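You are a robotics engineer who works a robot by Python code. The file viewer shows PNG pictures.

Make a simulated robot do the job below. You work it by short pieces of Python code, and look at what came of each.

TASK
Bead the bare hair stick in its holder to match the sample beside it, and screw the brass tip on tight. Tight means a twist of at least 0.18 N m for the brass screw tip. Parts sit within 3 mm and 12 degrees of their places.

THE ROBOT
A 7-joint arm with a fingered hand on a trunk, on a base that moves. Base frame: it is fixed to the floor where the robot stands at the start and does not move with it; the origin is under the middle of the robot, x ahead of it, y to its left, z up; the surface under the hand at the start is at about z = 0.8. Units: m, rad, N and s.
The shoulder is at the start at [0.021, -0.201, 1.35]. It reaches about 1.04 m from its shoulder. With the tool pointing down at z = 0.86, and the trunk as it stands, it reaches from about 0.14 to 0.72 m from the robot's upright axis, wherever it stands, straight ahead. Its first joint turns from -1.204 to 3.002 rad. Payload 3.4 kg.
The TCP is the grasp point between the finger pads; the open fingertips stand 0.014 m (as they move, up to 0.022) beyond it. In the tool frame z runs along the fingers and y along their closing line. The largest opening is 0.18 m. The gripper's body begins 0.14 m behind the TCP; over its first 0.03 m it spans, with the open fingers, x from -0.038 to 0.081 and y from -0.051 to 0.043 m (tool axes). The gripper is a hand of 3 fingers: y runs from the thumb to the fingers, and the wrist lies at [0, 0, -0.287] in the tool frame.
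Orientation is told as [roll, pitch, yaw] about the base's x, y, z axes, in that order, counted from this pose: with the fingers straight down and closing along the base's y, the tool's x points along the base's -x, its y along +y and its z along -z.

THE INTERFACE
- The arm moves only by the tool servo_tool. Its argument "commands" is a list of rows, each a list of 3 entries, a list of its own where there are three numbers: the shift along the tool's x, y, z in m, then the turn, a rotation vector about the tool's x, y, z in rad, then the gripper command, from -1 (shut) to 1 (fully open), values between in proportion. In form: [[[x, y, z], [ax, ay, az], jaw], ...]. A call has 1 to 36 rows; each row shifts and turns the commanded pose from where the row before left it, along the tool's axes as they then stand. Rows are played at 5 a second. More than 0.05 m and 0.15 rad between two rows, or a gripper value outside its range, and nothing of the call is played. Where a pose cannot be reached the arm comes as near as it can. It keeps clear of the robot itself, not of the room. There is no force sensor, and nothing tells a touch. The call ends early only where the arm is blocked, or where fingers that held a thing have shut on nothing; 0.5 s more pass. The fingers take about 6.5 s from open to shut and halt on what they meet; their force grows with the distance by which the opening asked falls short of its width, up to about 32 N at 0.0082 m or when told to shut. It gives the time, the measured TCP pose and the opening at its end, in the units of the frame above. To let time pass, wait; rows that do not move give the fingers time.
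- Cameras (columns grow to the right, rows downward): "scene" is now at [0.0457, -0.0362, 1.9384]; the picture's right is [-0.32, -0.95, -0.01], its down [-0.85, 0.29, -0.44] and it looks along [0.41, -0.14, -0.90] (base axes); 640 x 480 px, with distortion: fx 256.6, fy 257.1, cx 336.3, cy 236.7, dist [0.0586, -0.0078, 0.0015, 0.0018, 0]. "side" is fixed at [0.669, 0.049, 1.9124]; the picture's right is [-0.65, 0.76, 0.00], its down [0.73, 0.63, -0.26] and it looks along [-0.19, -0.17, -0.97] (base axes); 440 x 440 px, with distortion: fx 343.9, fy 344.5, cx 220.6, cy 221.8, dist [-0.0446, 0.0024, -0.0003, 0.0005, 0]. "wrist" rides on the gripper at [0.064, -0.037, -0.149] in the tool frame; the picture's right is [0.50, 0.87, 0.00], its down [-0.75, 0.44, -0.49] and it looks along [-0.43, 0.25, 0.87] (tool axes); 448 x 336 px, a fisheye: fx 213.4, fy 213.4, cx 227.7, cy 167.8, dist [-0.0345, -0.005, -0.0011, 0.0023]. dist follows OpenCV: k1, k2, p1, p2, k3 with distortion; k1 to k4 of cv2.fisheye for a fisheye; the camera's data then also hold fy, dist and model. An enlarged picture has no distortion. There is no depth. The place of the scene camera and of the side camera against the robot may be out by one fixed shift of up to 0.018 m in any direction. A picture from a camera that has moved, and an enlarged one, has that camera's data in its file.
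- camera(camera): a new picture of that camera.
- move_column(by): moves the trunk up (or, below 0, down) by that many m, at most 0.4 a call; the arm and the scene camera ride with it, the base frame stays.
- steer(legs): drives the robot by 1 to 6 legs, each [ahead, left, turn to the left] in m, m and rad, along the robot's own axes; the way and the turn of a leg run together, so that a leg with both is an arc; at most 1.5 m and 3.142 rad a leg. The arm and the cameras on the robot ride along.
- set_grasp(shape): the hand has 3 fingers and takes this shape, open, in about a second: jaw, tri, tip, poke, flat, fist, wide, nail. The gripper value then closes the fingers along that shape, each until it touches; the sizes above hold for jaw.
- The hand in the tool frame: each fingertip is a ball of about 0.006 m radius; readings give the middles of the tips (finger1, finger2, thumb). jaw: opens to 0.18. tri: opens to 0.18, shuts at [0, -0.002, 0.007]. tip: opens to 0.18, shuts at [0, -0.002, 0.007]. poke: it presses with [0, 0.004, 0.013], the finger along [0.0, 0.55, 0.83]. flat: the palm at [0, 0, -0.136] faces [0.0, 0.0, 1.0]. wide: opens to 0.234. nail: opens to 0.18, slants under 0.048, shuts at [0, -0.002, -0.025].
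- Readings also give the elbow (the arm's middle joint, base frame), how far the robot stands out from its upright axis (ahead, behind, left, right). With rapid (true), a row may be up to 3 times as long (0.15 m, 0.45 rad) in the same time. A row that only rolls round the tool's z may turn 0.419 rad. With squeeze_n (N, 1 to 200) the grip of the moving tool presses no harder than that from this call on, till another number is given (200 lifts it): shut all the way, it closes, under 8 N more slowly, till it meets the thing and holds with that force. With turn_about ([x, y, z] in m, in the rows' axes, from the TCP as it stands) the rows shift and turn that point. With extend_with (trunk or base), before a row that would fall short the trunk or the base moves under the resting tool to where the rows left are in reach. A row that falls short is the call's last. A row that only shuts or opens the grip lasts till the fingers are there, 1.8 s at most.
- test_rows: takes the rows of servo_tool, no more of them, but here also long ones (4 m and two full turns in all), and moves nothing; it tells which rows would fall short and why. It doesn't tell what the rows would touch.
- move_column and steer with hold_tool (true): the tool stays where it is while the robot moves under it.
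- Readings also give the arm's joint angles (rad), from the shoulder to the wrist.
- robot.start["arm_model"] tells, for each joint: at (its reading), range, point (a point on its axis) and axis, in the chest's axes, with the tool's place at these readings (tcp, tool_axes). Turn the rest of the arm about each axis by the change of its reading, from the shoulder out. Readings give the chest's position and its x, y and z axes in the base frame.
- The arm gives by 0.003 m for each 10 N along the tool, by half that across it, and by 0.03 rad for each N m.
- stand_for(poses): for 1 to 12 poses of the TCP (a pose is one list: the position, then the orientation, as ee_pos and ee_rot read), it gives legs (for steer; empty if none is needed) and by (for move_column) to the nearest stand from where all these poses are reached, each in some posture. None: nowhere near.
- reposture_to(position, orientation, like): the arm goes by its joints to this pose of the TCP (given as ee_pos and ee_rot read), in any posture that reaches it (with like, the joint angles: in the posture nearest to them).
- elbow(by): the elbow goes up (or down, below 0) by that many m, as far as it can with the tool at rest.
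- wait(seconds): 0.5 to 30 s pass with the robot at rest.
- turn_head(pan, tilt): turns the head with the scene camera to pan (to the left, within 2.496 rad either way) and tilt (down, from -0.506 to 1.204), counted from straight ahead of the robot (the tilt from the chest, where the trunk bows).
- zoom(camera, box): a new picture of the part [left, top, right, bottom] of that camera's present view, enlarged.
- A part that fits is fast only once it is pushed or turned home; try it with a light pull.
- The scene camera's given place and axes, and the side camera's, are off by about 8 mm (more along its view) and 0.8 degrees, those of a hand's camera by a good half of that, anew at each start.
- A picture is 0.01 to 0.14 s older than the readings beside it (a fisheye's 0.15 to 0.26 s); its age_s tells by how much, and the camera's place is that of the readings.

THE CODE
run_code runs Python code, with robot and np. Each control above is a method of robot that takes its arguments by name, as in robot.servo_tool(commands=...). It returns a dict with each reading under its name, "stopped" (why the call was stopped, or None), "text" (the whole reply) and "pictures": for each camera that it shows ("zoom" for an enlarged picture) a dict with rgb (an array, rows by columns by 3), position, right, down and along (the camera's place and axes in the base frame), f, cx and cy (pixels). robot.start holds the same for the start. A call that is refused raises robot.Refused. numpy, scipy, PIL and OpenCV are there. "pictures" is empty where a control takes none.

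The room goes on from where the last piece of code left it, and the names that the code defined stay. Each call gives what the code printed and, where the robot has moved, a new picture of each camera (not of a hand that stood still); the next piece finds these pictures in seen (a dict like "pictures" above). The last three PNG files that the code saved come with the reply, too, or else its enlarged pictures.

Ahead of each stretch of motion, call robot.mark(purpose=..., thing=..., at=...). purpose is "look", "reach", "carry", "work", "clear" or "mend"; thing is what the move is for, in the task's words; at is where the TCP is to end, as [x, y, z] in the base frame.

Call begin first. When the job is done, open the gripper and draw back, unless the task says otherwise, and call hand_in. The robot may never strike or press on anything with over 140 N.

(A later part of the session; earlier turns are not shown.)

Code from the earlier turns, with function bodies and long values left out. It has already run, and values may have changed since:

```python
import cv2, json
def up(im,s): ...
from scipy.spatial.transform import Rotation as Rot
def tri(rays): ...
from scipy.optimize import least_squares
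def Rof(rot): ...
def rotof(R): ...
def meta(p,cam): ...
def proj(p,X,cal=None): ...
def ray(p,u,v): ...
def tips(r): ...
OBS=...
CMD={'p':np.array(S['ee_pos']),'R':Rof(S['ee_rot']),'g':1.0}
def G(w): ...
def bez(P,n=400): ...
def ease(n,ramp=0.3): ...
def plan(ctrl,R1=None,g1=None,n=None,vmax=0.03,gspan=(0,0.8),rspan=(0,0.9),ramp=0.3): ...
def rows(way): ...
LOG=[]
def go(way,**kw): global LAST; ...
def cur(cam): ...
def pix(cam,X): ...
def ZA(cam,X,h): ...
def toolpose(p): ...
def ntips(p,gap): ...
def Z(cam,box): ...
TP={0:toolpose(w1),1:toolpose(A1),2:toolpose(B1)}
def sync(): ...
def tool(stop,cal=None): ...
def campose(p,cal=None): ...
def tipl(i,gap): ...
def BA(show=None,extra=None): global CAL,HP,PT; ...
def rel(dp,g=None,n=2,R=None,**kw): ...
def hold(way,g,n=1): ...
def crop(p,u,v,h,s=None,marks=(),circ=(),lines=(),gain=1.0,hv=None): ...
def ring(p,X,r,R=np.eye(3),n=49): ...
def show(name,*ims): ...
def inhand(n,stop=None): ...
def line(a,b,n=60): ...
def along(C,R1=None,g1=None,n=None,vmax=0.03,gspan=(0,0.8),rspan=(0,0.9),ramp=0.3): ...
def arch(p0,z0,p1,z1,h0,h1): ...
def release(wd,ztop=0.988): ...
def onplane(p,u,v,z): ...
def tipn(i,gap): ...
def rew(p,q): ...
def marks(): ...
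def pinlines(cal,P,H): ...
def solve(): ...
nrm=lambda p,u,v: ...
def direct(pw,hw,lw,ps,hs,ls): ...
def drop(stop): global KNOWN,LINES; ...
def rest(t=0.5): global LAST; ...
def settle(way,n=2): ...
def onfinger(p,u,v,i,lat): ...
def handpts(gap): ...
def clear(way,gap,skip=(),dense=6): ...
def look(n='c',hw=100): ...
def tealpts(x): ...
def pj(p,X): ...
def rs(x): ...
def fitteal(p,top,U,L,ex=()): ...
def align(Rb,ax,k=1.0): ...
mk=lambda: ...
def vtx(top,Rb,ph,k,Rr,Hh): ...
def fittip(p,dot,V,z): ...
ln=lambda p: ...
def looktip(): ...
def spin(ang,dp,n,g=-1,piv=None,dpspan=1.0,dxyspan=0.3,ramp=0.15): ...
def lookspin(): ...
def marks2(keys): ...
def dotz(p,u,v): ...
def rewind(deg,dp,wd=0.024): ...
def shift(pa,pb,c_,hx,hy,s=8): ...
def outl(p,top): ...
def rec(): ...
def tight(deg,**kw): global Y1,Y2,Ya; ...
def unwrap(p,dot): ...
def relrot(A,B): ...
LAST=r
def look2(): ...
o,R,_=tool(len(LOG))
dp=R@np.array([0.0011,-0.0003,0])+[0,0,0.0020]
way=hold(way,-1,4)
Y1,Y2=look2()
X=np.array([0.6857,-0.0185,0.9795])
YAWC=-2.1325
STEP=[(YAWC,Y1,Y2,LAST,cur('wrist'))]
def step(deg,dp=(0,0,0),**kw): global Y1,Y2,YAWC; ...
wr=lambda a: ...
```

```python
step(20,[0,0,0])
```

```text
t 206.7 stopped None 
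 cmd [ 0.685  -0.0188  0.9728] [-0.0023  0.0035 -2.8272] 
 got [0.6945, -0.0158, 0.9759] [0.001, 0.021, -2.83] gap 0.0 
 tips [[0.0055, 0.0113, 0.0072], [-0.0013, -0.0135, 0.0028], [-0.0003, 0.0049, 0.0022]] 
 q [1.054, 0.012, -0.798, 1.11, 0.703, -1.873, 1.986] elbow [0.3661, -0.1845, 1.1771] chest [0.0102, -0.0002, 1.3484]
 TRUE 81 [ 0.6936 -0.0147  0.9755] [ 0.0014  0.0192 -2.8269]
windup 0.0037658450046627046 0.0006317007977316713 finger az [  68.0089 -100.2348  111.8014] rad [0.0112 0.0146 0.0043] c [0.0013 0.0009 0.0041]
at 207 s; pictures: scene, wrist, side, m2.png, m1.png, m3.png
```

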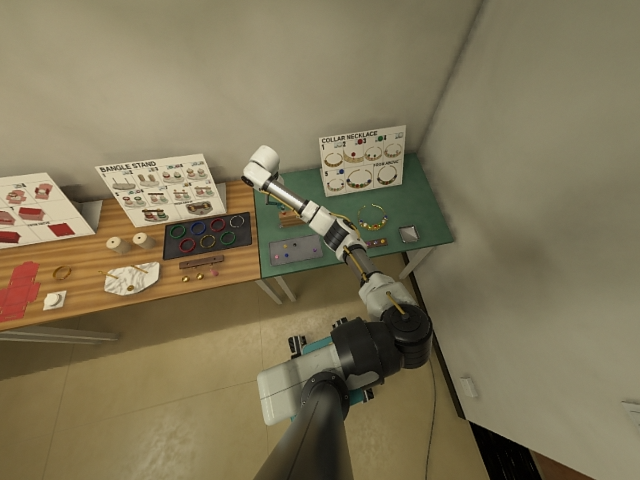

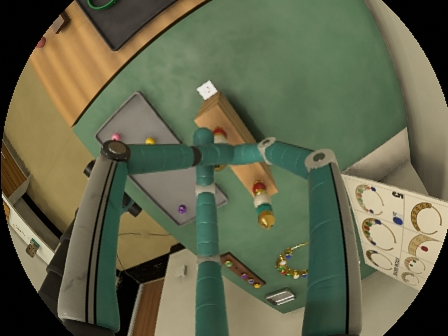

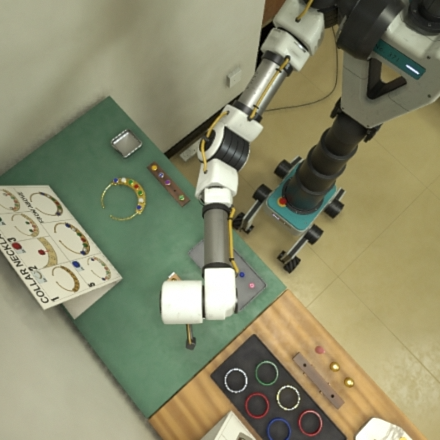

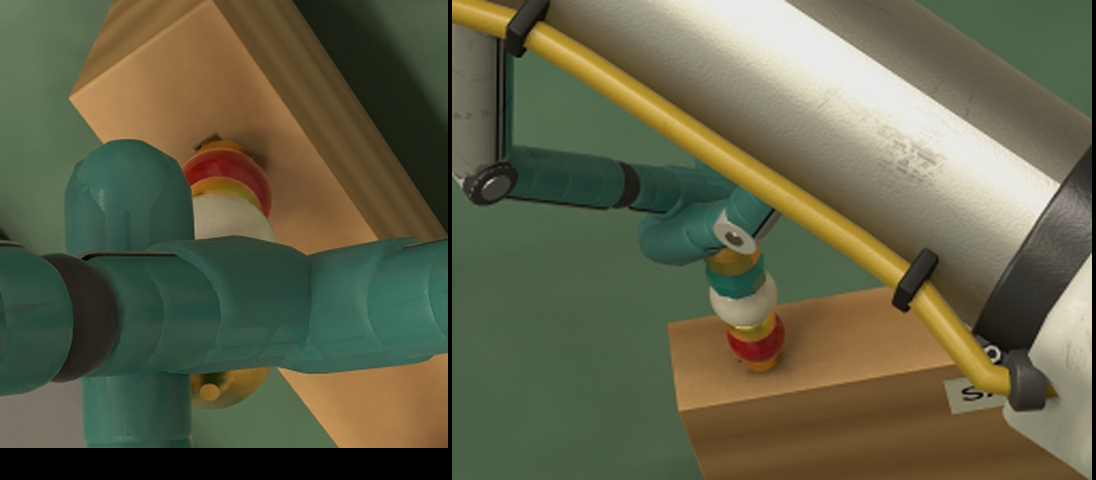

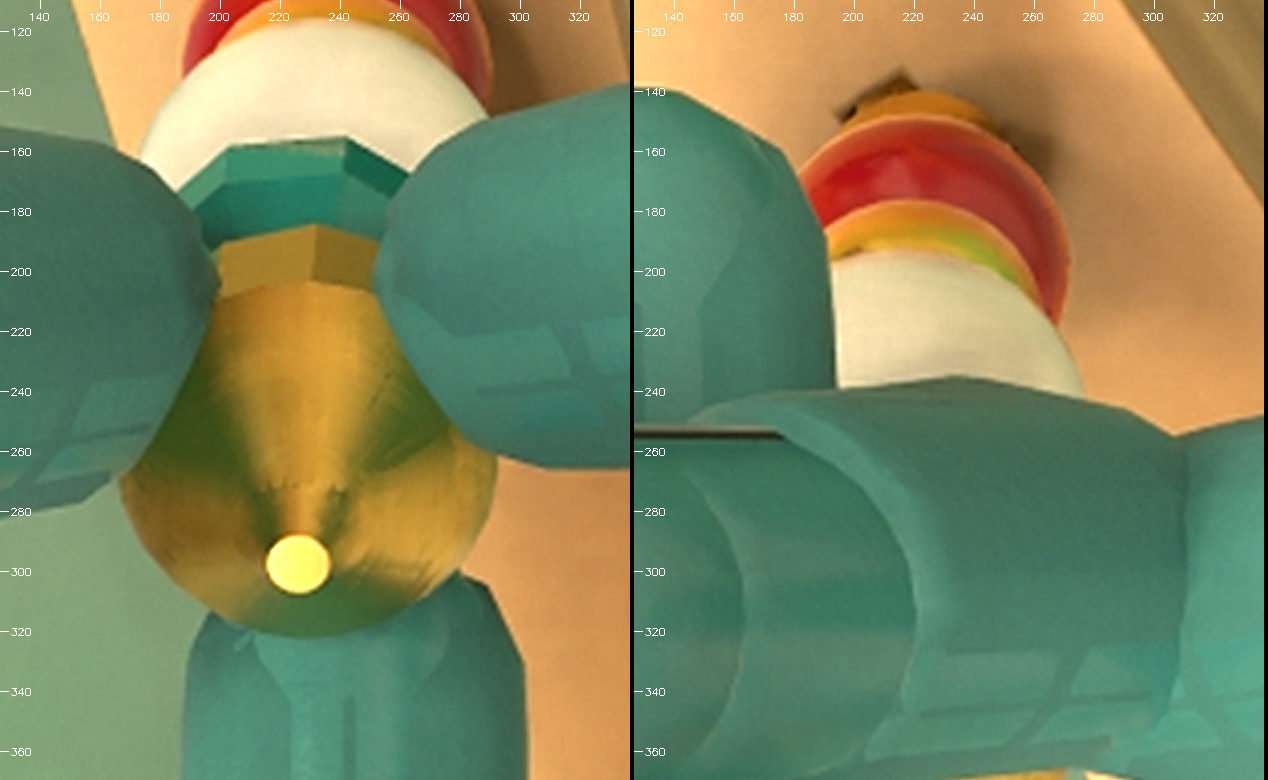

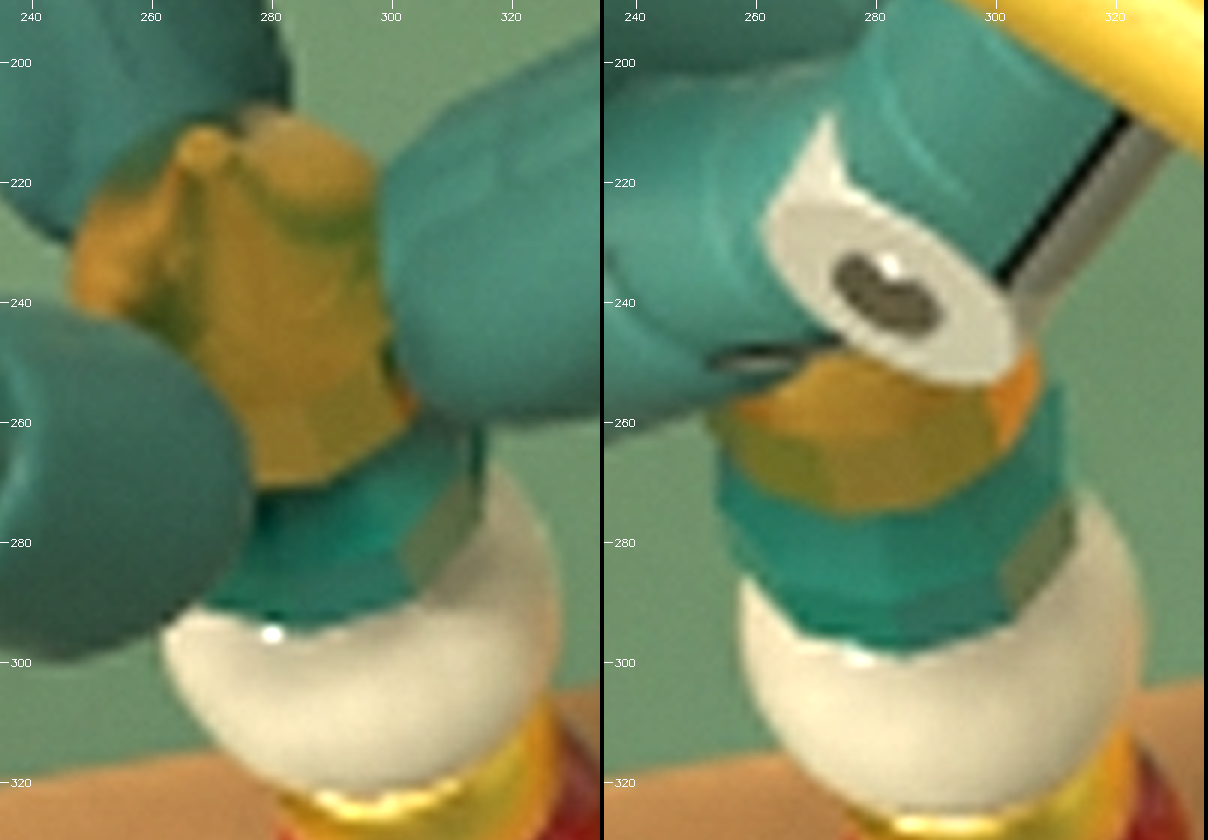

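```python
print(LAST['text']);print(LOG[-2][1]['text'])
s_=ZA('side',np.array([0.686,-0.04,0.92]),40)
b_=ZA('scene',np.array([0.686,-0.05,0.90]),30)
show('m1',s_['rgb'],b_['rgb'])
ps=marks2(['sampletop','c1','c4','yellowh','blueh'])
```

```text
time: 206.7
ee_pos: [0.6945, -0.0158, 0.9759]
ee_rot: [0.001, 0.021, -2.83]
finger_gap: 0.0
shape: tri
fingertips: [[0.0055, 0.0113, 0.0072], [-0.0013, -0.0135, 0.0028], [-0.0003, 0.0049, 0.0022]]
joint angles: [1.054, 0.012, -0.798, 1.11, 0.703, -1.873, 1.986]
elbow: [0.3661, -0.1845, 1.1771]
joints allow a turn about the tool's z of: [1.396, -5.236]
trunk travel left (down, up): [-0.455, 0.088]
robot x, y, heading: [0.0015, -0.0006, 0.001]
stands out: [0.762, 0.255, 0.236, 0.274]
chest position: [0.0102, -0.0002, 1.3484]
chest axes: [[0.9999, 0.0, -0.0109], [0.0, 1.0, 0.0002], [0.0109, -0.0002, 0.9999]]
head pan, tilt: [-0.328, 1.117]
time: 204.4
ee_pos: [0.6861, -0.0195, 0.9729]
ee_rot: [-0.003, 0.003, -2.478]
finger_gap: 0.0185
shape: tri
fingertips: [[0.0105, 0.0034, 0.0047], [-0.0076, 0.0071, 0.005], [-0.0003, -0.0109, 0.0049]]
joint angles: [1.065, 0.037, -0.845, 1.117, 0.766, -1.864, 1.663]
elbow: [0.3708, -0.1927, 1.1789]
joints allow a turn about the tool's z of: [1.745, -4.887]
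trunk travel left (down, up): [-0.455, 0.088]
robot x, y, heading: [0.0013, -0.0005, 0.001]
stands out: [0.752, 0.255, 0.236, 0.278]
chest position: [0.0064, -0.0022, 1.3503]
chest axes: [[1.0, 0.0, -0.008], [0.0, 1.0, 0.0021], [0.008, -0.0021, 1.0]]
head pan, tilt: [-0.328, 1.117]
sampletop [209.3954 205.966 ]
c1 [228.3902 240.9986]
c4 [236.6389 239.9328]
yellowh [241.691  238.8402]
blueh [247.3517 228.3881]
at 207 s; pictures: m1.png, m3.png
```

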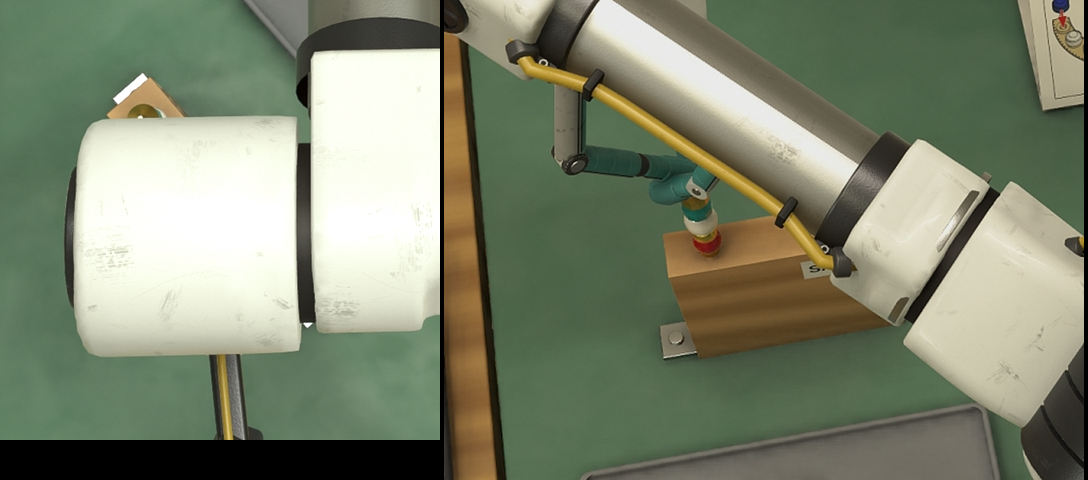

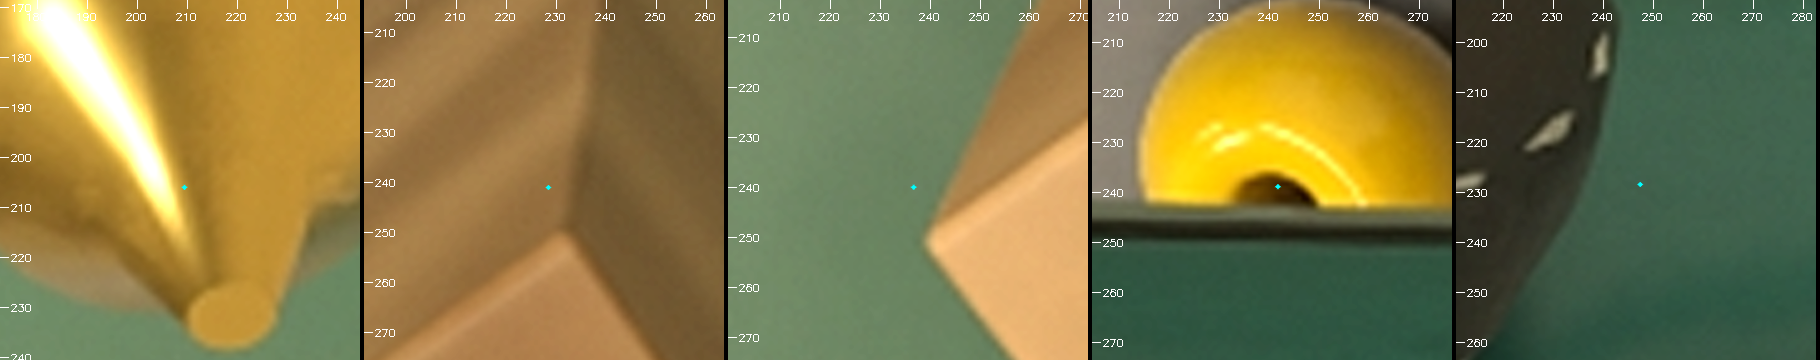

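```python
robot.mark(purpose='mend',thing='brass tip',at=[0.6855,-0.0185,0.978])
way=rel([0,0,0.005],g=G(0.038),n=2,gspan=(0,0.01))
way=hold(way,G(0.038),7)
r=go(way);sync()
Y1,Y2=look2()
ps=marks2(['sampletop','c1','c4','yellowh','blueh'])
```

```text
t 208.6 stopped None 
 cmd [ 0.6936 -0.0147  0.9805] [ 0.0014  0.0192 -2.8269] 
 got [0.6863, -0.0197, 0.9773] [0.004, 0.004, -2.829] gap 0.038 
 tips [[0.0222, 0.0138, 0.0071], [-0.0222, 0.0131, 0.0075], [0.0002, -0.0257, 0.0069]] 
 q [1.054, 0.009, -0.796, 1.108, 0.709, -1.892, 1.99] elbow [0.3667, -0.1856, 1.1777] chest [0.006, -0.0029, 1.3478]
 TRUE 82 [ 0.6849 -0.0197  0.9774] [ 0.0039  0.0021 -2.8285]
sampletop [211.2703 210.3953]
c1 [230.1751 240.5935]
c4 [237.9085 241.1923]
yellowh [242.4399 235.9823]
blueh [247.1591 236.4488]
at 209 s; pictures: scene, wrist, side, m1.png, m2.png, m3.png
```

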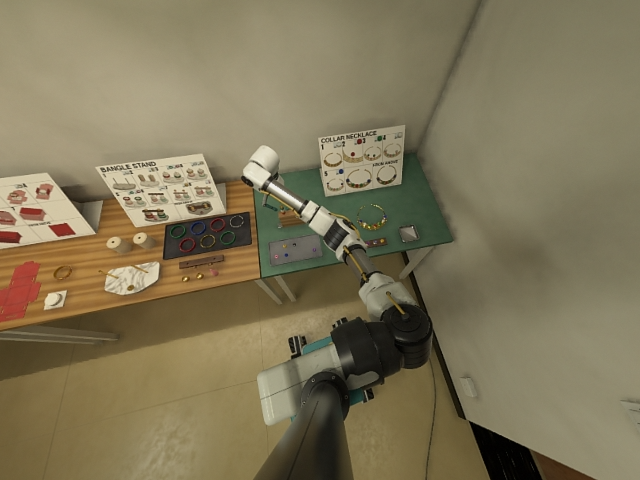

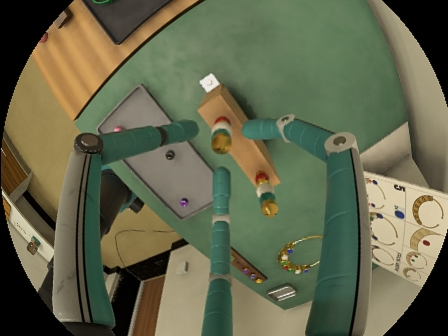

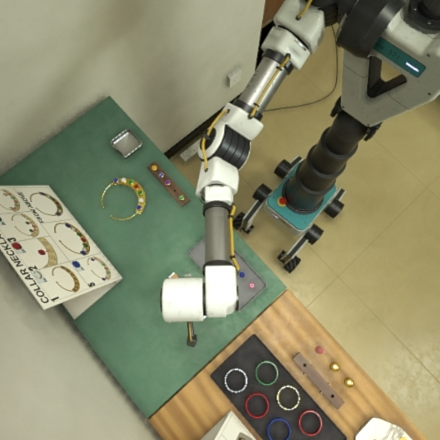

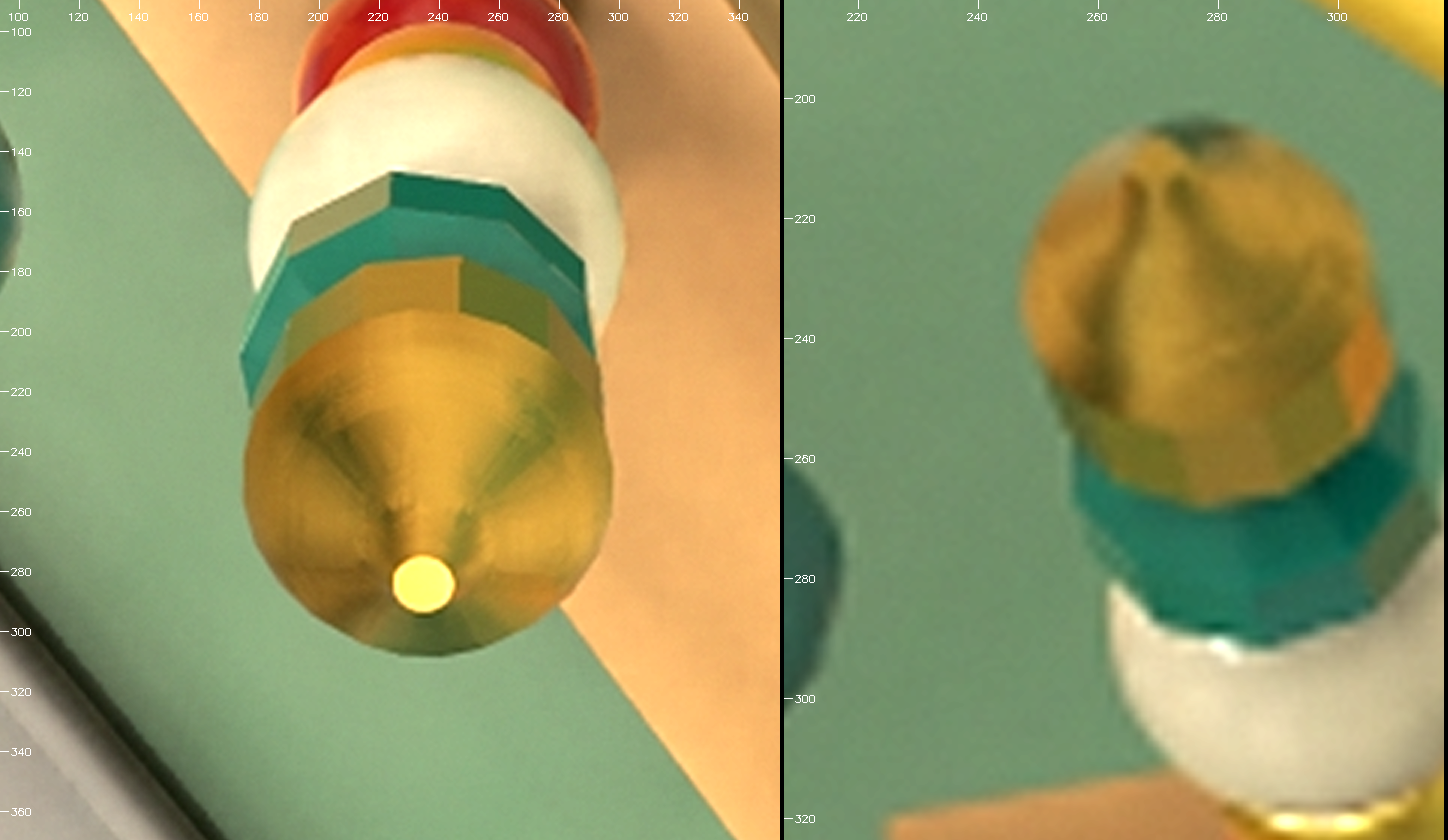

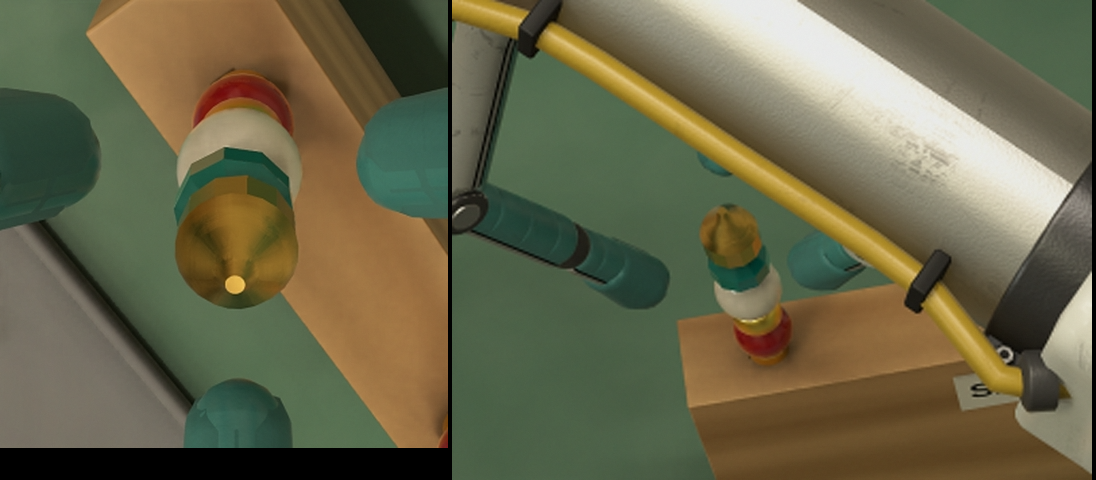

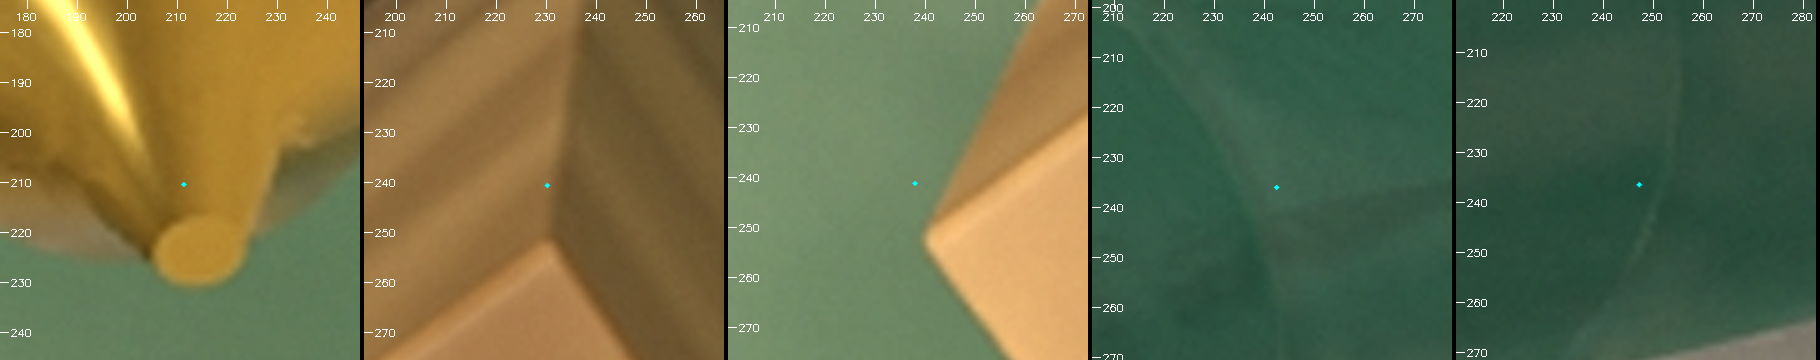

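```python
am=robot.start['arm_model'];print(am)
for i in range(66,len(LOG)):
    c_,r_=LOG[i];ft=np.array(r_['fingertips'])*1000
    dirs=np.radians([30,150,270]);rad=ft[:,0]*np.cos(dirs)+ft[:,1]*np.sin(dirs);lat=-ft[:,0]*np.sin(dirs)+ft[:,1]*np.cos(dirs)
    print(i+1,r_['time'],r_['finger_gap'],'rad',np.round(rad,1),'lat',np.round(lat,1),'z',ft[:,2],r_['ee_pos'],r_['ee_rot'],r_['chest position'])
```

```text
{'at': [1.05662, 1.82719, -0.86795, 2.14117, 1.77884, -1.67045, -1.20253], 'range': [[-1.15192, 2.96706], [-0.40143, 2.56563], [-2.56563, 2.56563], [0.03491, 2.51327], [-2.86234, 2.86234], [-2.00713, 2.00713], [-3.00197, 3.00197]], 'point': [[0.0188, -0.1175, 0.0013], [0.0188, -0.1924, 0.0018], [-0.0068, -0.304, 0.0169], [-0.0354, -0.5705, 0.0586], [0.0807, -0.559, 0.0769], [0.3286, -0.534, 0.1019], [0.3289, -0.5347, 0.0469]], 'axis': [[0.0, -1.0, 0.0063], [-0.491, -0.0055, -0.8711], [-0.221, -0.9665, 0.1307], [-0.1701, 0.1701, 0.9706], [0.9276, 0.36, 0.0995], [0.3604, -0.9327, 0.0139], [0.005, -0.013, -0.9999]], 'slides': [False, False, False, False, False, False, False], 'tcp': [0.3301, -0.5377, -0.1853], 'tool_axes': [[-1.0, -0.0005, -0.005], [-0.0004, 0.9999, -0.013], [0.005, -0.013, -0.9999]]}
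67 170.4 0.0238 rad [19.  17.5 18.7] lat [0.7 0.5 0.2] z [-25.4 -24.5 -24.5] [0.6881, -0.0201, 0.943] [-0.002, 0.005, 2.009] [0.0067, -0.0035, 1.3479]
68 172.1 0.0145 rad [13.3 11.6 11.1] lat [-0.9 -0.3 -0.3] z [-25.5 -26.6 -26.7] [0.686, -0.021, 0.944] [-0.002, 0.005, 2.007] [0.0066, -0.0035, 1.3479]
69 176.6 0.0134 rad [12.  12.4 11.1] lat [ 1.  -0.2 -0.3] z [-26.4 -26.  -26.7] [0.6857, -0.0193, 0.9434] [0.001, -0.006, -0.348] [0.0064, -0.0029, 1.3482]
70 180.3 0.0142 rad [12.2 11.2 12.3] lat [ 0.1 -0.2 -1.2] z [-25.8 -26.6 -27. ] [0.6869, -0.0202, 0.9429] [0.01, -0.002, -2.183] [0.0061, -0.0015, 1.3505]
71 181.8 0.0142 rad [11.8 11.2 12.3] lat [-0.6 -0.2 -1.2] z [-26.3 -26.6 -27. ] [0.6869, -0.0202, 0.9429] [0.007, 0.002, -2.443] [0.006, -0.0016, 1.3505]
72 183.7 0.0123 rad [ 5.5  7.  12.9] lat [ 6.7  0.  -0.6] z [-28.  -29.7 -27.3] [0.6827, -0.0215, 0.9411] [0.006, 0.009, -2.8] [0.0045, -0.0045, 1.3478]
73 185.4 0.0219 rad [12.6 12.8 16.2] lat [ 7.  -0.5  0.5] z [-28.  -30.5 -26.6] [0.6857, -0.0192, 0.9412] [0.005, 0.006, -2.795] [0.0067, -0.0022, 1.3495]
74 186.4 0.0218 rad [12.6 11.4 16.2] lat [ 7.  -0.2  0.5] z [-28.  -29.8 -26.6] [0.6855, -0.0194, 0.9411] [0.005, 0.006, -2.795] [0.0066, -0.0022, 1.3495]
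75 187.3 0.0333 rad [22.6 23.2 22.9] lat [ 0.1  0.  -0.6] z [-25.4 -24.5 -24.1] [0.6856, -0.0193, 0.9411] [0.005, 0.006, -2.795] [0.0067, -0.0021, 1.3495]
76 188.6 0.0336 rad [22.9 23.2 22.9] lat [-0.2  0.  -0.6] z [-24.2 -24.5 -24.1] [0.6869, -0.0199, 0.9763] [0.005, 0.006, -2.795] [0.0067, -0.0021, 1.3495]
77 189.5 0.1788 rad [95.9 95.6 94.6] lat [ 0.1 -0.7 -0.6] z [7.2 7.  8.2] [0.687, -0.0197, 0.9764] [0.005, 0.006, -2.795] [0.0067, -0.0021, 1.3495]
78 200.8 0.0256 rad [18.7 18.  18.8] lat [0.6 0.2 0.5] z [7.2 6.8 8.1] [0.6843, -0.0208, 0.9716] [0.003, 0.002, -2.131] [0.006, -0.0023, 1.3503]
79 202.2 0.02 rad [10.3 10.5 10. ] lat [ 0.4 -1.1  0. ] z [5.  5.3 3.6] [0.6866, -0.0204, 0.9751] [0.002, 0.004, -2.132] [0.0062, -0.0023, 1.3503]
80 204.4 0.0185 rad [10.8 10.1 10.9] lat [-2.3 -2.3 -0.3] z [4.7 5.  4.9] [0.6861, -0.0195, 0.9729] [-0.003, 0.003, -2.478] [0.0064, -0.0022, 1.3503]
81 206.7 0.0 rad [10.4 -5.6 -4.9] lat [ 7.  12.3 -0.3] z [7.2 2.8 2.2] [0.6945, -0.0158, 0.9759] [0.001, 0.021, -2.83] [0.0102, -0.0002, 1.3484]
82 208.6 0.038 rad [26.1 25.8 25.7] lat [ 0.9 -0.2  0.2] z [7.1 7.5 6.9] [0.6863, -0.0197, 0.9773] [0.004, 0.004, -2.829] [0.006, -0.0029, 1.3478]
at 209 s; pictures: none, as the robot has not moved
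```

```python
for k,p,q in zip(['sampletop','c1','c4'],ps,[(214.3,223.7),(230.5,251.3),(239.5,251.3)]):
    OBS[k].append((p,float(q[0]),float(q[1]),1.5))
ps2=marks2(['blackh','c2','c3'])
solve()
o,R,_=tool(len(LOG));print(o,rotof(R))
print('dot',onplane(Y1,234.7,284,0.9795))
```

```text
blackh [236.5528 232.5184]
c2 [210.4113 221.4793]
c3 [214.0295 218.6767]
cost 137.6312657849624 866
wrist [ 0.0052  0.0047  0.0073 -0.0015 -0.0008  0.0011]
('t', 82) [ 0.0007  0.001  -0.001   0.0003 -0.0004 -0.0004]
pintop [ 0.6857 -0.0185  0.9662] [(-1.5, -0.8), (0.1, 0.3), (0.0, 0.1), (-0.3, 0.2), (0.5, -0.8), (-0.5, 0.4)]
lines [-0.1  0.  -0.8 -0.4  0.5  0.  -0.8 -0.4 -0.1  0.6  0.2  0.6 -0.2 -0.1  0.3  0.7 -0.2 -0.4  0.5  0.6 -0.6 -0.1 -0.2]
[ 0.6856 -0.0186  0.9765] [ 0.0038  0.0026 -2.8288]
dot [ 0.686  -0.0187  0.9795]
at 209 s; pictures: m3.png
```

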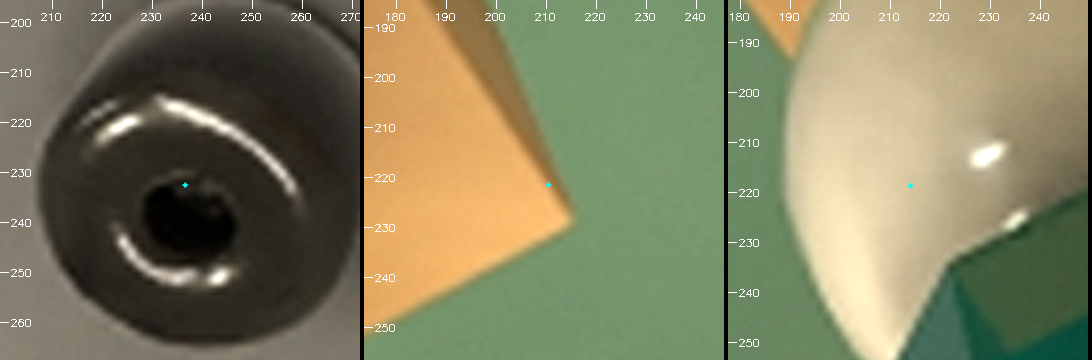

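```python
robot.mark(purpose='mend',thing='brass tip',at=[0.6858,-0.0184,0.9719])
dp=np.array([0.6858,-0.0184,0.9719])-o
way=rel(dp,g=G(0.023),n=4,R=Rof([0,0,rotof(CMD['R'])[2]+np.radians(9)]),gspan=(0,1))
r=go(settle(way,3));sync()
Y1,Y2=look2()
ps=marks2(['sampletop','c1','c4','c2','blackh'])
```

```text
t 210.4 stopped None 
 cmd [ 0.6851 -0.0194  0.9729] [ 0.      0.     -2.6714] 
 got [0.6866, -0.019, 0.9741] [-0.003, 0.0, -2.673] gap 0.0226 
 tips [[0.0163, 0.0085, 0.0077], [-0.0176, 0.0087, 0.0082], [-0.0003, -0.0177, 0.0078]] 
 q [1.059, 0.021, -0.82, 1.103, 0.737, -1.874, 1.841] elbow [0.366, -0.1842, 1.1788] chest [0.006, -0.0028, 1.3478]
 TRUE 83 [ 0.6851 -0.0188  0.9726] [-0.0026 -0.0001 -2.6728]
sampletop [211.6789 208.3602]
c1 [222.8305 237.1466]
c4 [239.9464 243.2275]
c2 [214.9646 217.734 ]
blackh [240.2683 233.1381]
at 210 s; pictures: scene, wrist, side, m1.png, m2.png, m3.png
```

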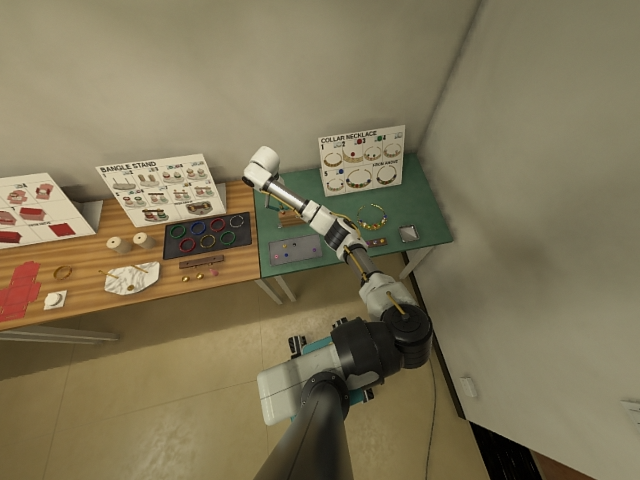

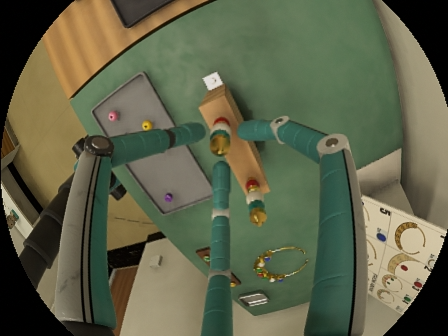

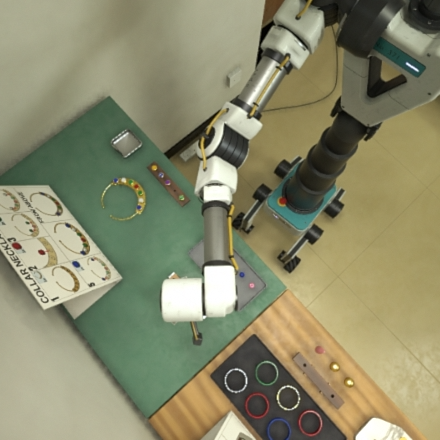

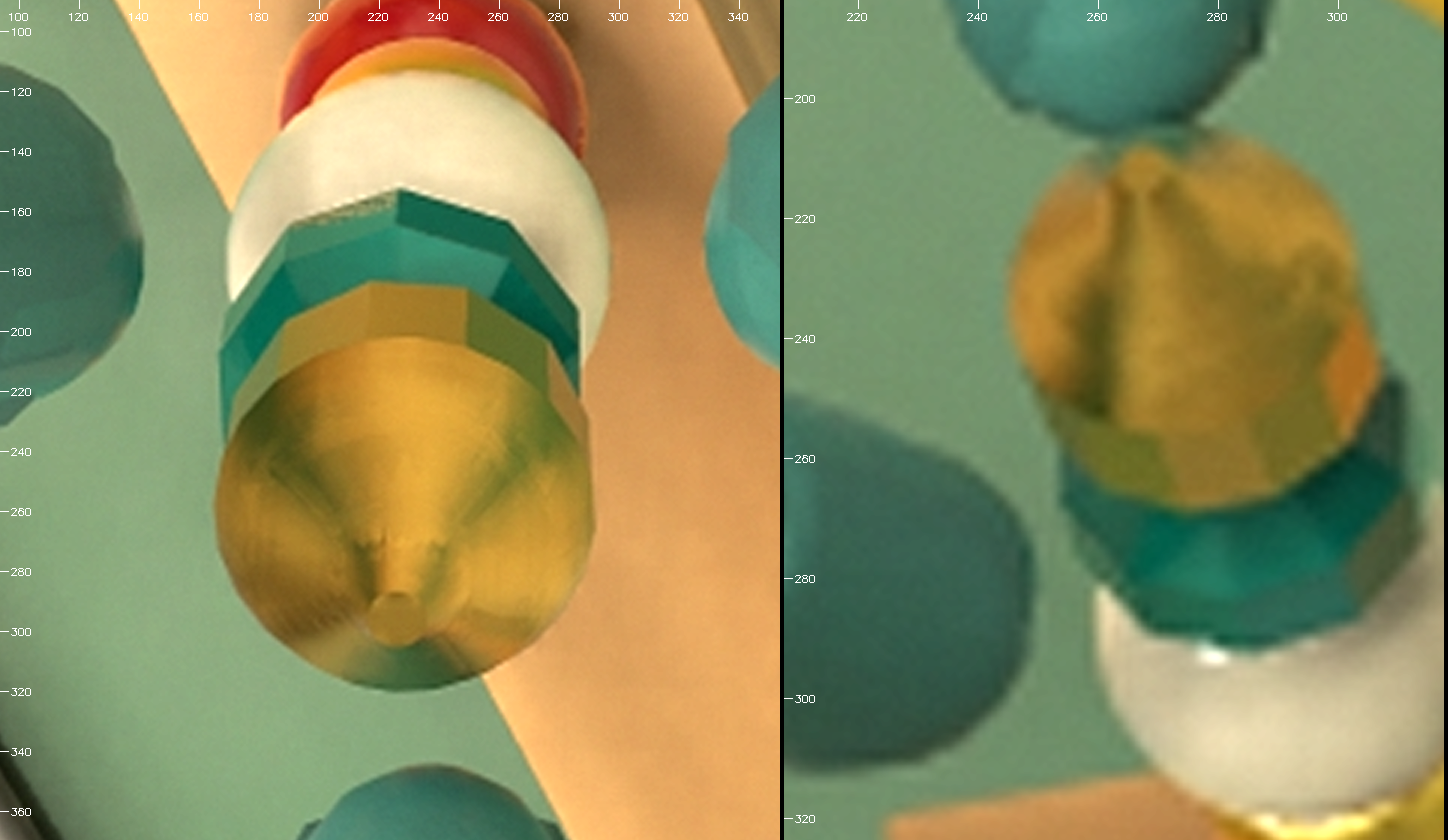

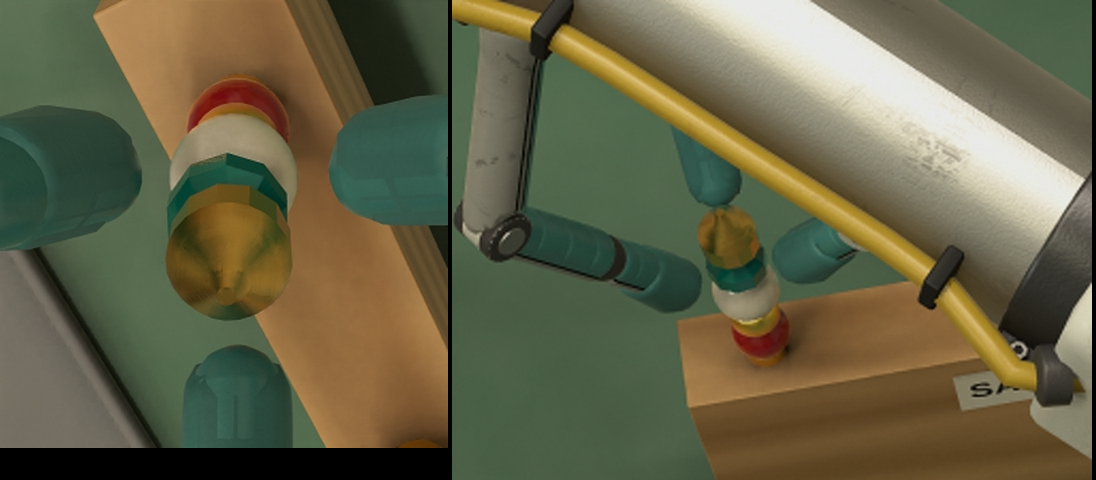

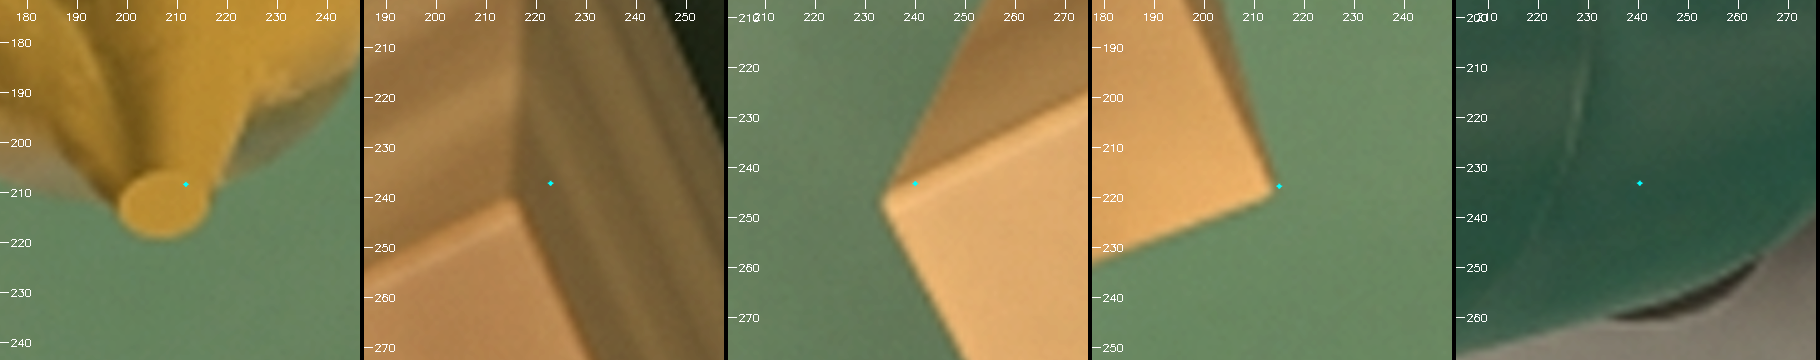

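```python
TB=[[60,0,160,100],[150,0,250,100],[60,60,160,160],[170,50,270,150],[110,150,210,250],[230,170,330,270],[228,236,328,336],[120,220,220,320],[345,150,445,250],[330,230,430,330]]
FM=np.zeros((336,448),np.uint8)
for poly in ([(48,336),(52,230),(80,130),(110,125),(205,112),(240,110),(285,110),(345,128),(372,220),(372,336),(298,336),(305,165),(240,160),(238,336),(196,336),(204,162),(118,175),(120,336)],):
    cv2.fillPoly(FM,[np.array(poly,np.int32)],255)
FD=np.array([-0.0345,-0.005,-0.0011,0.0023])
def fish(x):
    rr=np.hypot(x[...,0],x[...,1]);th=np.arctan2(rr,x[...,2]);td=th*(1+FD[0]*th**2+FD[1]*th**4+FD[2]*th**6+FD[3]*th**8)
    return 227.7+213.4*td*x[...,0]/rr,167.8+213.4*td*x[...,1]/rr
OS=0.0004;ON=2000;OX=np.array([0.686,-0.10])-OS*ON/2
gx,gy=np.meshgrid(OX[0]+OS*np.arange(ON),OX[1]+OS*np.arange(ON));GP=np.stack([gx,gy,np.full_like(gx,0.805)],-1).astype(np.float32)
ORT={}
def ortho():
    w_=cur('wrist');w_['stop']=len(LOG);oc,Rc=campose(w_);D=GP-oc.astype(np.float32)
    u,v=fish(D@Rc.astype(np.float32));fm=cv2.remap(FM,u.astype(np.float32),v.astype(np.float32),0,borderValue=255)
    acc=np.zeros((ON,ON),np.float32);ws=np.zeros((ON,ON),np.float32)
    for b in TB:
        p=Z('wrist',b);_,Rt=campose(p);x=D@Rt.astype(np.float32);zz=np.maximum(x[...,2],1e-3)
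        uu=(p['cx']+p['f']*x[...,0]/zz).astype(np.float32);vv=(p['cy']+p['f']*x[...,1]/zz).astype(np.float32);H,W=p['rgb'].shape[:2]
        wt=np.clip(np.minimum(np.minimum(uu,W-1-uu),np.minimum(vv,H-1-vv)),0,60)
        acc+=wt*cv2.remap(p['rgb'].astype(np.float32).mean(2),uu,vv,1);ws+=wt
    im=np.clip(acc/np.maximum(ws,1e-6),0,255).astype(np.uint8);mk=cv2.erode(((ws>1)&(fm==0)).astype(np.uint8),np.ones((31,31)))
    ORT[len(LOG)]=dict(im=im,mk=mk,o=oc,Rc=Rc,Rt=tool(len(LOG))[1],ot=tool(len(LOG))[0]);return ORT[len(LOG)]
for k,p,q in zip(['sampletop','c1','c4','c2'],ps,[(207.3,212.3),(215.5,240),(232.7,246.3),(214.3,219.3)]):
    OBS[k].append((p,float(q[0]),float(q[1]),1.5))
solve();o,R,_=tool(len(LOG));print(o,rotof(R),'dot',onplane(Y1,226.4,295.7,0.9795))
A=ortho()
vis=cv2.cvtColor(A['im'],cv2.COLOR_GRAY2RGB);vis[A['mk']==0]//=3
pts=cv2.goodFeaturesToTrack(cv2.GaussianBlur(A['im'],(0,0),1.2),400,0.01,12,mask=A['mk'],blockSize=9)
for q in pts[:,0]: cv2.circle(vis,(int(q[0]),int(q[1])),5,(255,0,0),-1)
show('m1',cv2.resize(vis,(1000,1000),interpolation=cv2.INTER_AREA));print(len(pts))
```

```text
cost 139.95069462333075 880
wrist [ 0.0052  0.0047  0.0073 -0.0015 -0.0008  0.0013]
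('t', 83) [ 0.0008 -0.0002 -0.0005 -0.0001 -0.0004 -0.0018]
pintop [ 0.6857 -0.0185  0.9662] [(-1.4, -0.8), (0.1, 0.3), (0.1, 0.0), (-0.3, 0.2), (0.5, -0.8), (-0.5, 0.4)]
lines [-0.1  0.  -0.8 -0.4  0.5  0.  -0.8 -0.4 -0.1  0.6  0.2  0.5 -0.2 -0.1  0.3  0.7 -0.2 -0.4  0.5  0.6 -0.6 -0.1 -0.2]
[ 0.6859 -0.019   0.9721] [-0.0023  0.0002 -2.6746] dot [ 0.6859 -0.0182  0.9795]
143
at 210 s; pictures: m1.png
```

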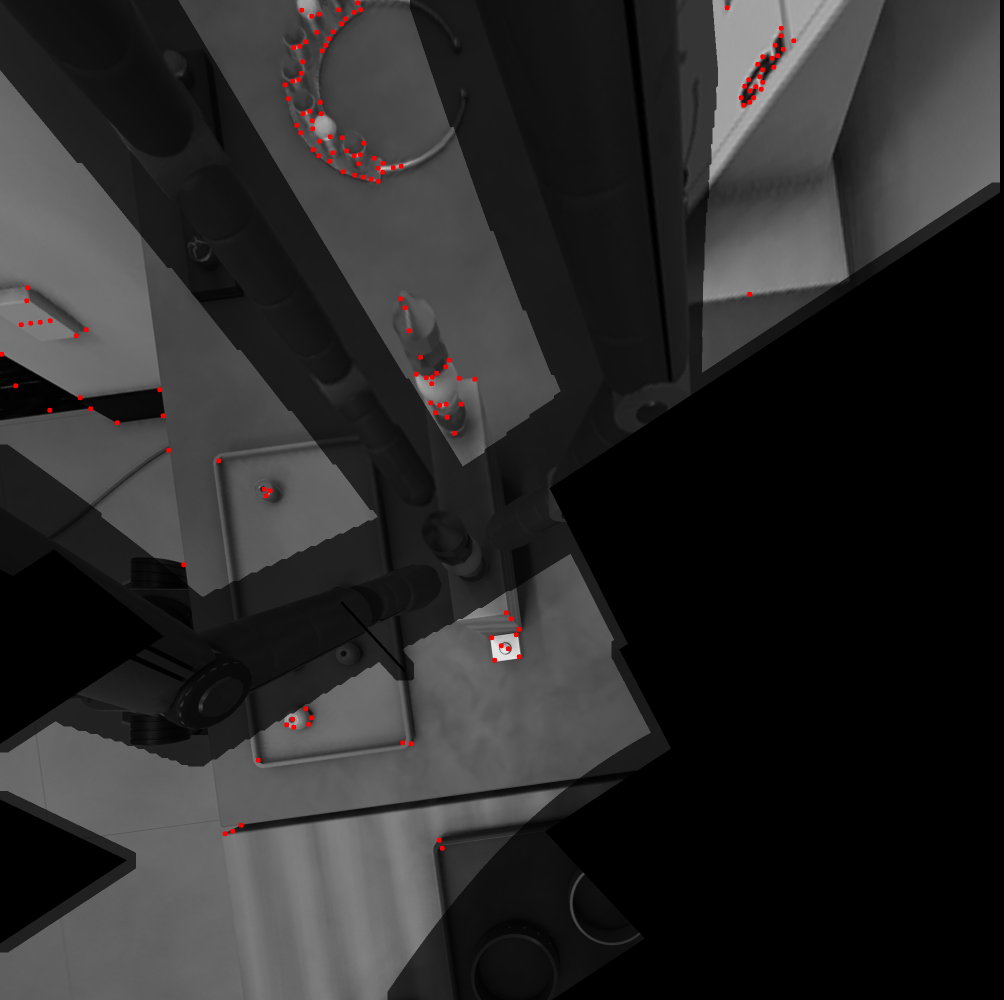

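```python
def prep(A):
    if 'hp' not in A:
        f=np.log(A['im'].astype(np.float32)+10);m=(A['im']>0).astype(np.float32)
        h=cv2.GaussianBlur(f,(0,0),1.2)-cv2.GaussianBlur(f,(0,0),6)
        A['h']=h;A['hp']=np.clip(128+127*np.tanh(h/0.15),0,255).astype(np.uint8)
    return A['hp']
def relpose(sa,sb,boot=6):
    A,B=ORT[sa],ORT[sb];ia,ib=prep(A),prep(B);mk=cv2.erode(A['mk']&B['mk'],np.ones((15,15)))
    pa=cv2.goodFeaturesToTrack(ia,220,0.01,22,mask=mk,blockSize=15)
    kw=dict(winSize=(27,27),maxLevel=2,criteria=(3,50,0.001))
    pb,st,er=cv2.calcOpticalFlowPyrLK(ia,ib,pa,None,**kw);pc,st2,_=cv2.calcOpticalFlowPyrLK(ib,ia,pb,None,**kw)
    ok=(st[:,0]==1)&(st2[:,0]==1)&(np.linalg.norm(pc-pa,axis=2)[:,0]<0.15)
    pa,pb=pa[ok,0].astype(float),pb[ok,0].astype(float)
    nc=np.array([np.corrcoef(cv2.getRectSubPix(ia,(27,27),tuple(a)).ravel(),cv2.getRectSubPix(ib,(27,27),tuple(b)).ravel())[0,1] for a,b in zip(pa,pb)])
    ok=nc>0.93;pa,pb=pa[ok],pb[ok]
    XA=np.c_[OX+OS*pa,np.full(len(pa),0.805)];XB=np.c_[OX+OS*pb,np.full(len(pa),0.805)]
    def fit(ix):
        da=XA[ix]-A['o'];db=XB[ix]-B['o']
        def res(x):
            dR=Rot.from_rotvec(x[3:]).as_matrix();ob=B['o']+x[:3];d2=db@dR.T
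            e=(ob+d2*((0.805-ob[2])/d2[:,2])[:,None]-XA[ix])[:,:2]
            g=(d2/d2[:,2:]-da/da[:,2:])[:,:2];gn=np.linalg.norm(g,axis=1)+1e-9;t=g/gn[:,None];sg=0.00006*np.linalg.norm(da,axis=1)**2/0.32**2
            al=(e*t).sum(1);pe=e[:,0]*t[:,1]-e[:,1]*t[:,0]
            return np.r_[al/np.hypot(sg,gn*0.006),pe/sg,x[:3]/0.003]
        s_=least_squares(res,np.zeros(6),x_scale=1e-3,loss='soft_l1');s_=least_squares(res,s_.x,x_scale=1e-3,loss='cauchy',f_scale=1.5)
        Rb=Rot.from_rotvec(s_.x[3:]).as_matrix();pb_=B['o']+s_.x[:3]+Rb@(B['ot']-B['o'])
        return np.r_[Rot.from_matrix(Rb@B['Rt']@A['Rt'].T).as_rotvec(),pb_-A['ot']]
    f0=fit(np.arange(len(pa)));rg=np.random.default_rng(0);sd=np.std([fit(rg.integers(0,len(pa),len(pa))) for _ in range(boot)],0)
    print(sa,'->',sb,'n',len(pa),'rot mrad',np.round(f0[:3]*1000,2),'+-',np.round(sd[:3]*1000,2),'shift mm',np.round(f0[3:]*1000,2));return f0
robot.mark(purpose='reach',thing='brass tip',at=[0.6858,-0.0185,0.9706])
way=[(CMD['p']+[0,0.0005,0],CMD['R'],-1),(CMD['p']+[0,0.0005,-0.0005],CMD['R'],-1),(CMD['p']+[0,0.0005,-0.0015],CMD['R'],-1)]
r=go(settle(way,4),squeeze_n=200);sync()
Y1,Y2=look2();ortho();relpose(83,84)
```

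```text
t 212.5 stopped None 
 cmd [ 0.6851 -0.0183  0.9711] [-0.0026 -0.0001 -2.6728] 
 got [0.6869, -0.019, 0.9719] [-0.002, 0.0, -2.673] gap 0.0116 
 tips [[0.0102, 0.005, 0.0069], [-0.0102, 0.0073, 0.0074], [0.0004, -0.0091, 0.0053]] 
 q [1.061, 0.017, -0.822, 1.098, 0.735, -1.873, 1.841] elbow [0.368, -0.1824, 1.1796] chest [0.0056, -0.0027, 1.3478]
 TRUE 84 [ 0.6849 -0.0173  0.9723] [ 0.0014 -0.0001 -2.671 ]
83 -> 84 n 102 rot mrad [-6.34  3.98  3.5 ] +- [2.5  0.4  1.53] shift mm [-0.72  2.69 -3.33]
at 213 s; pictures: scene, wrist, side, m1.png, m2.png
```

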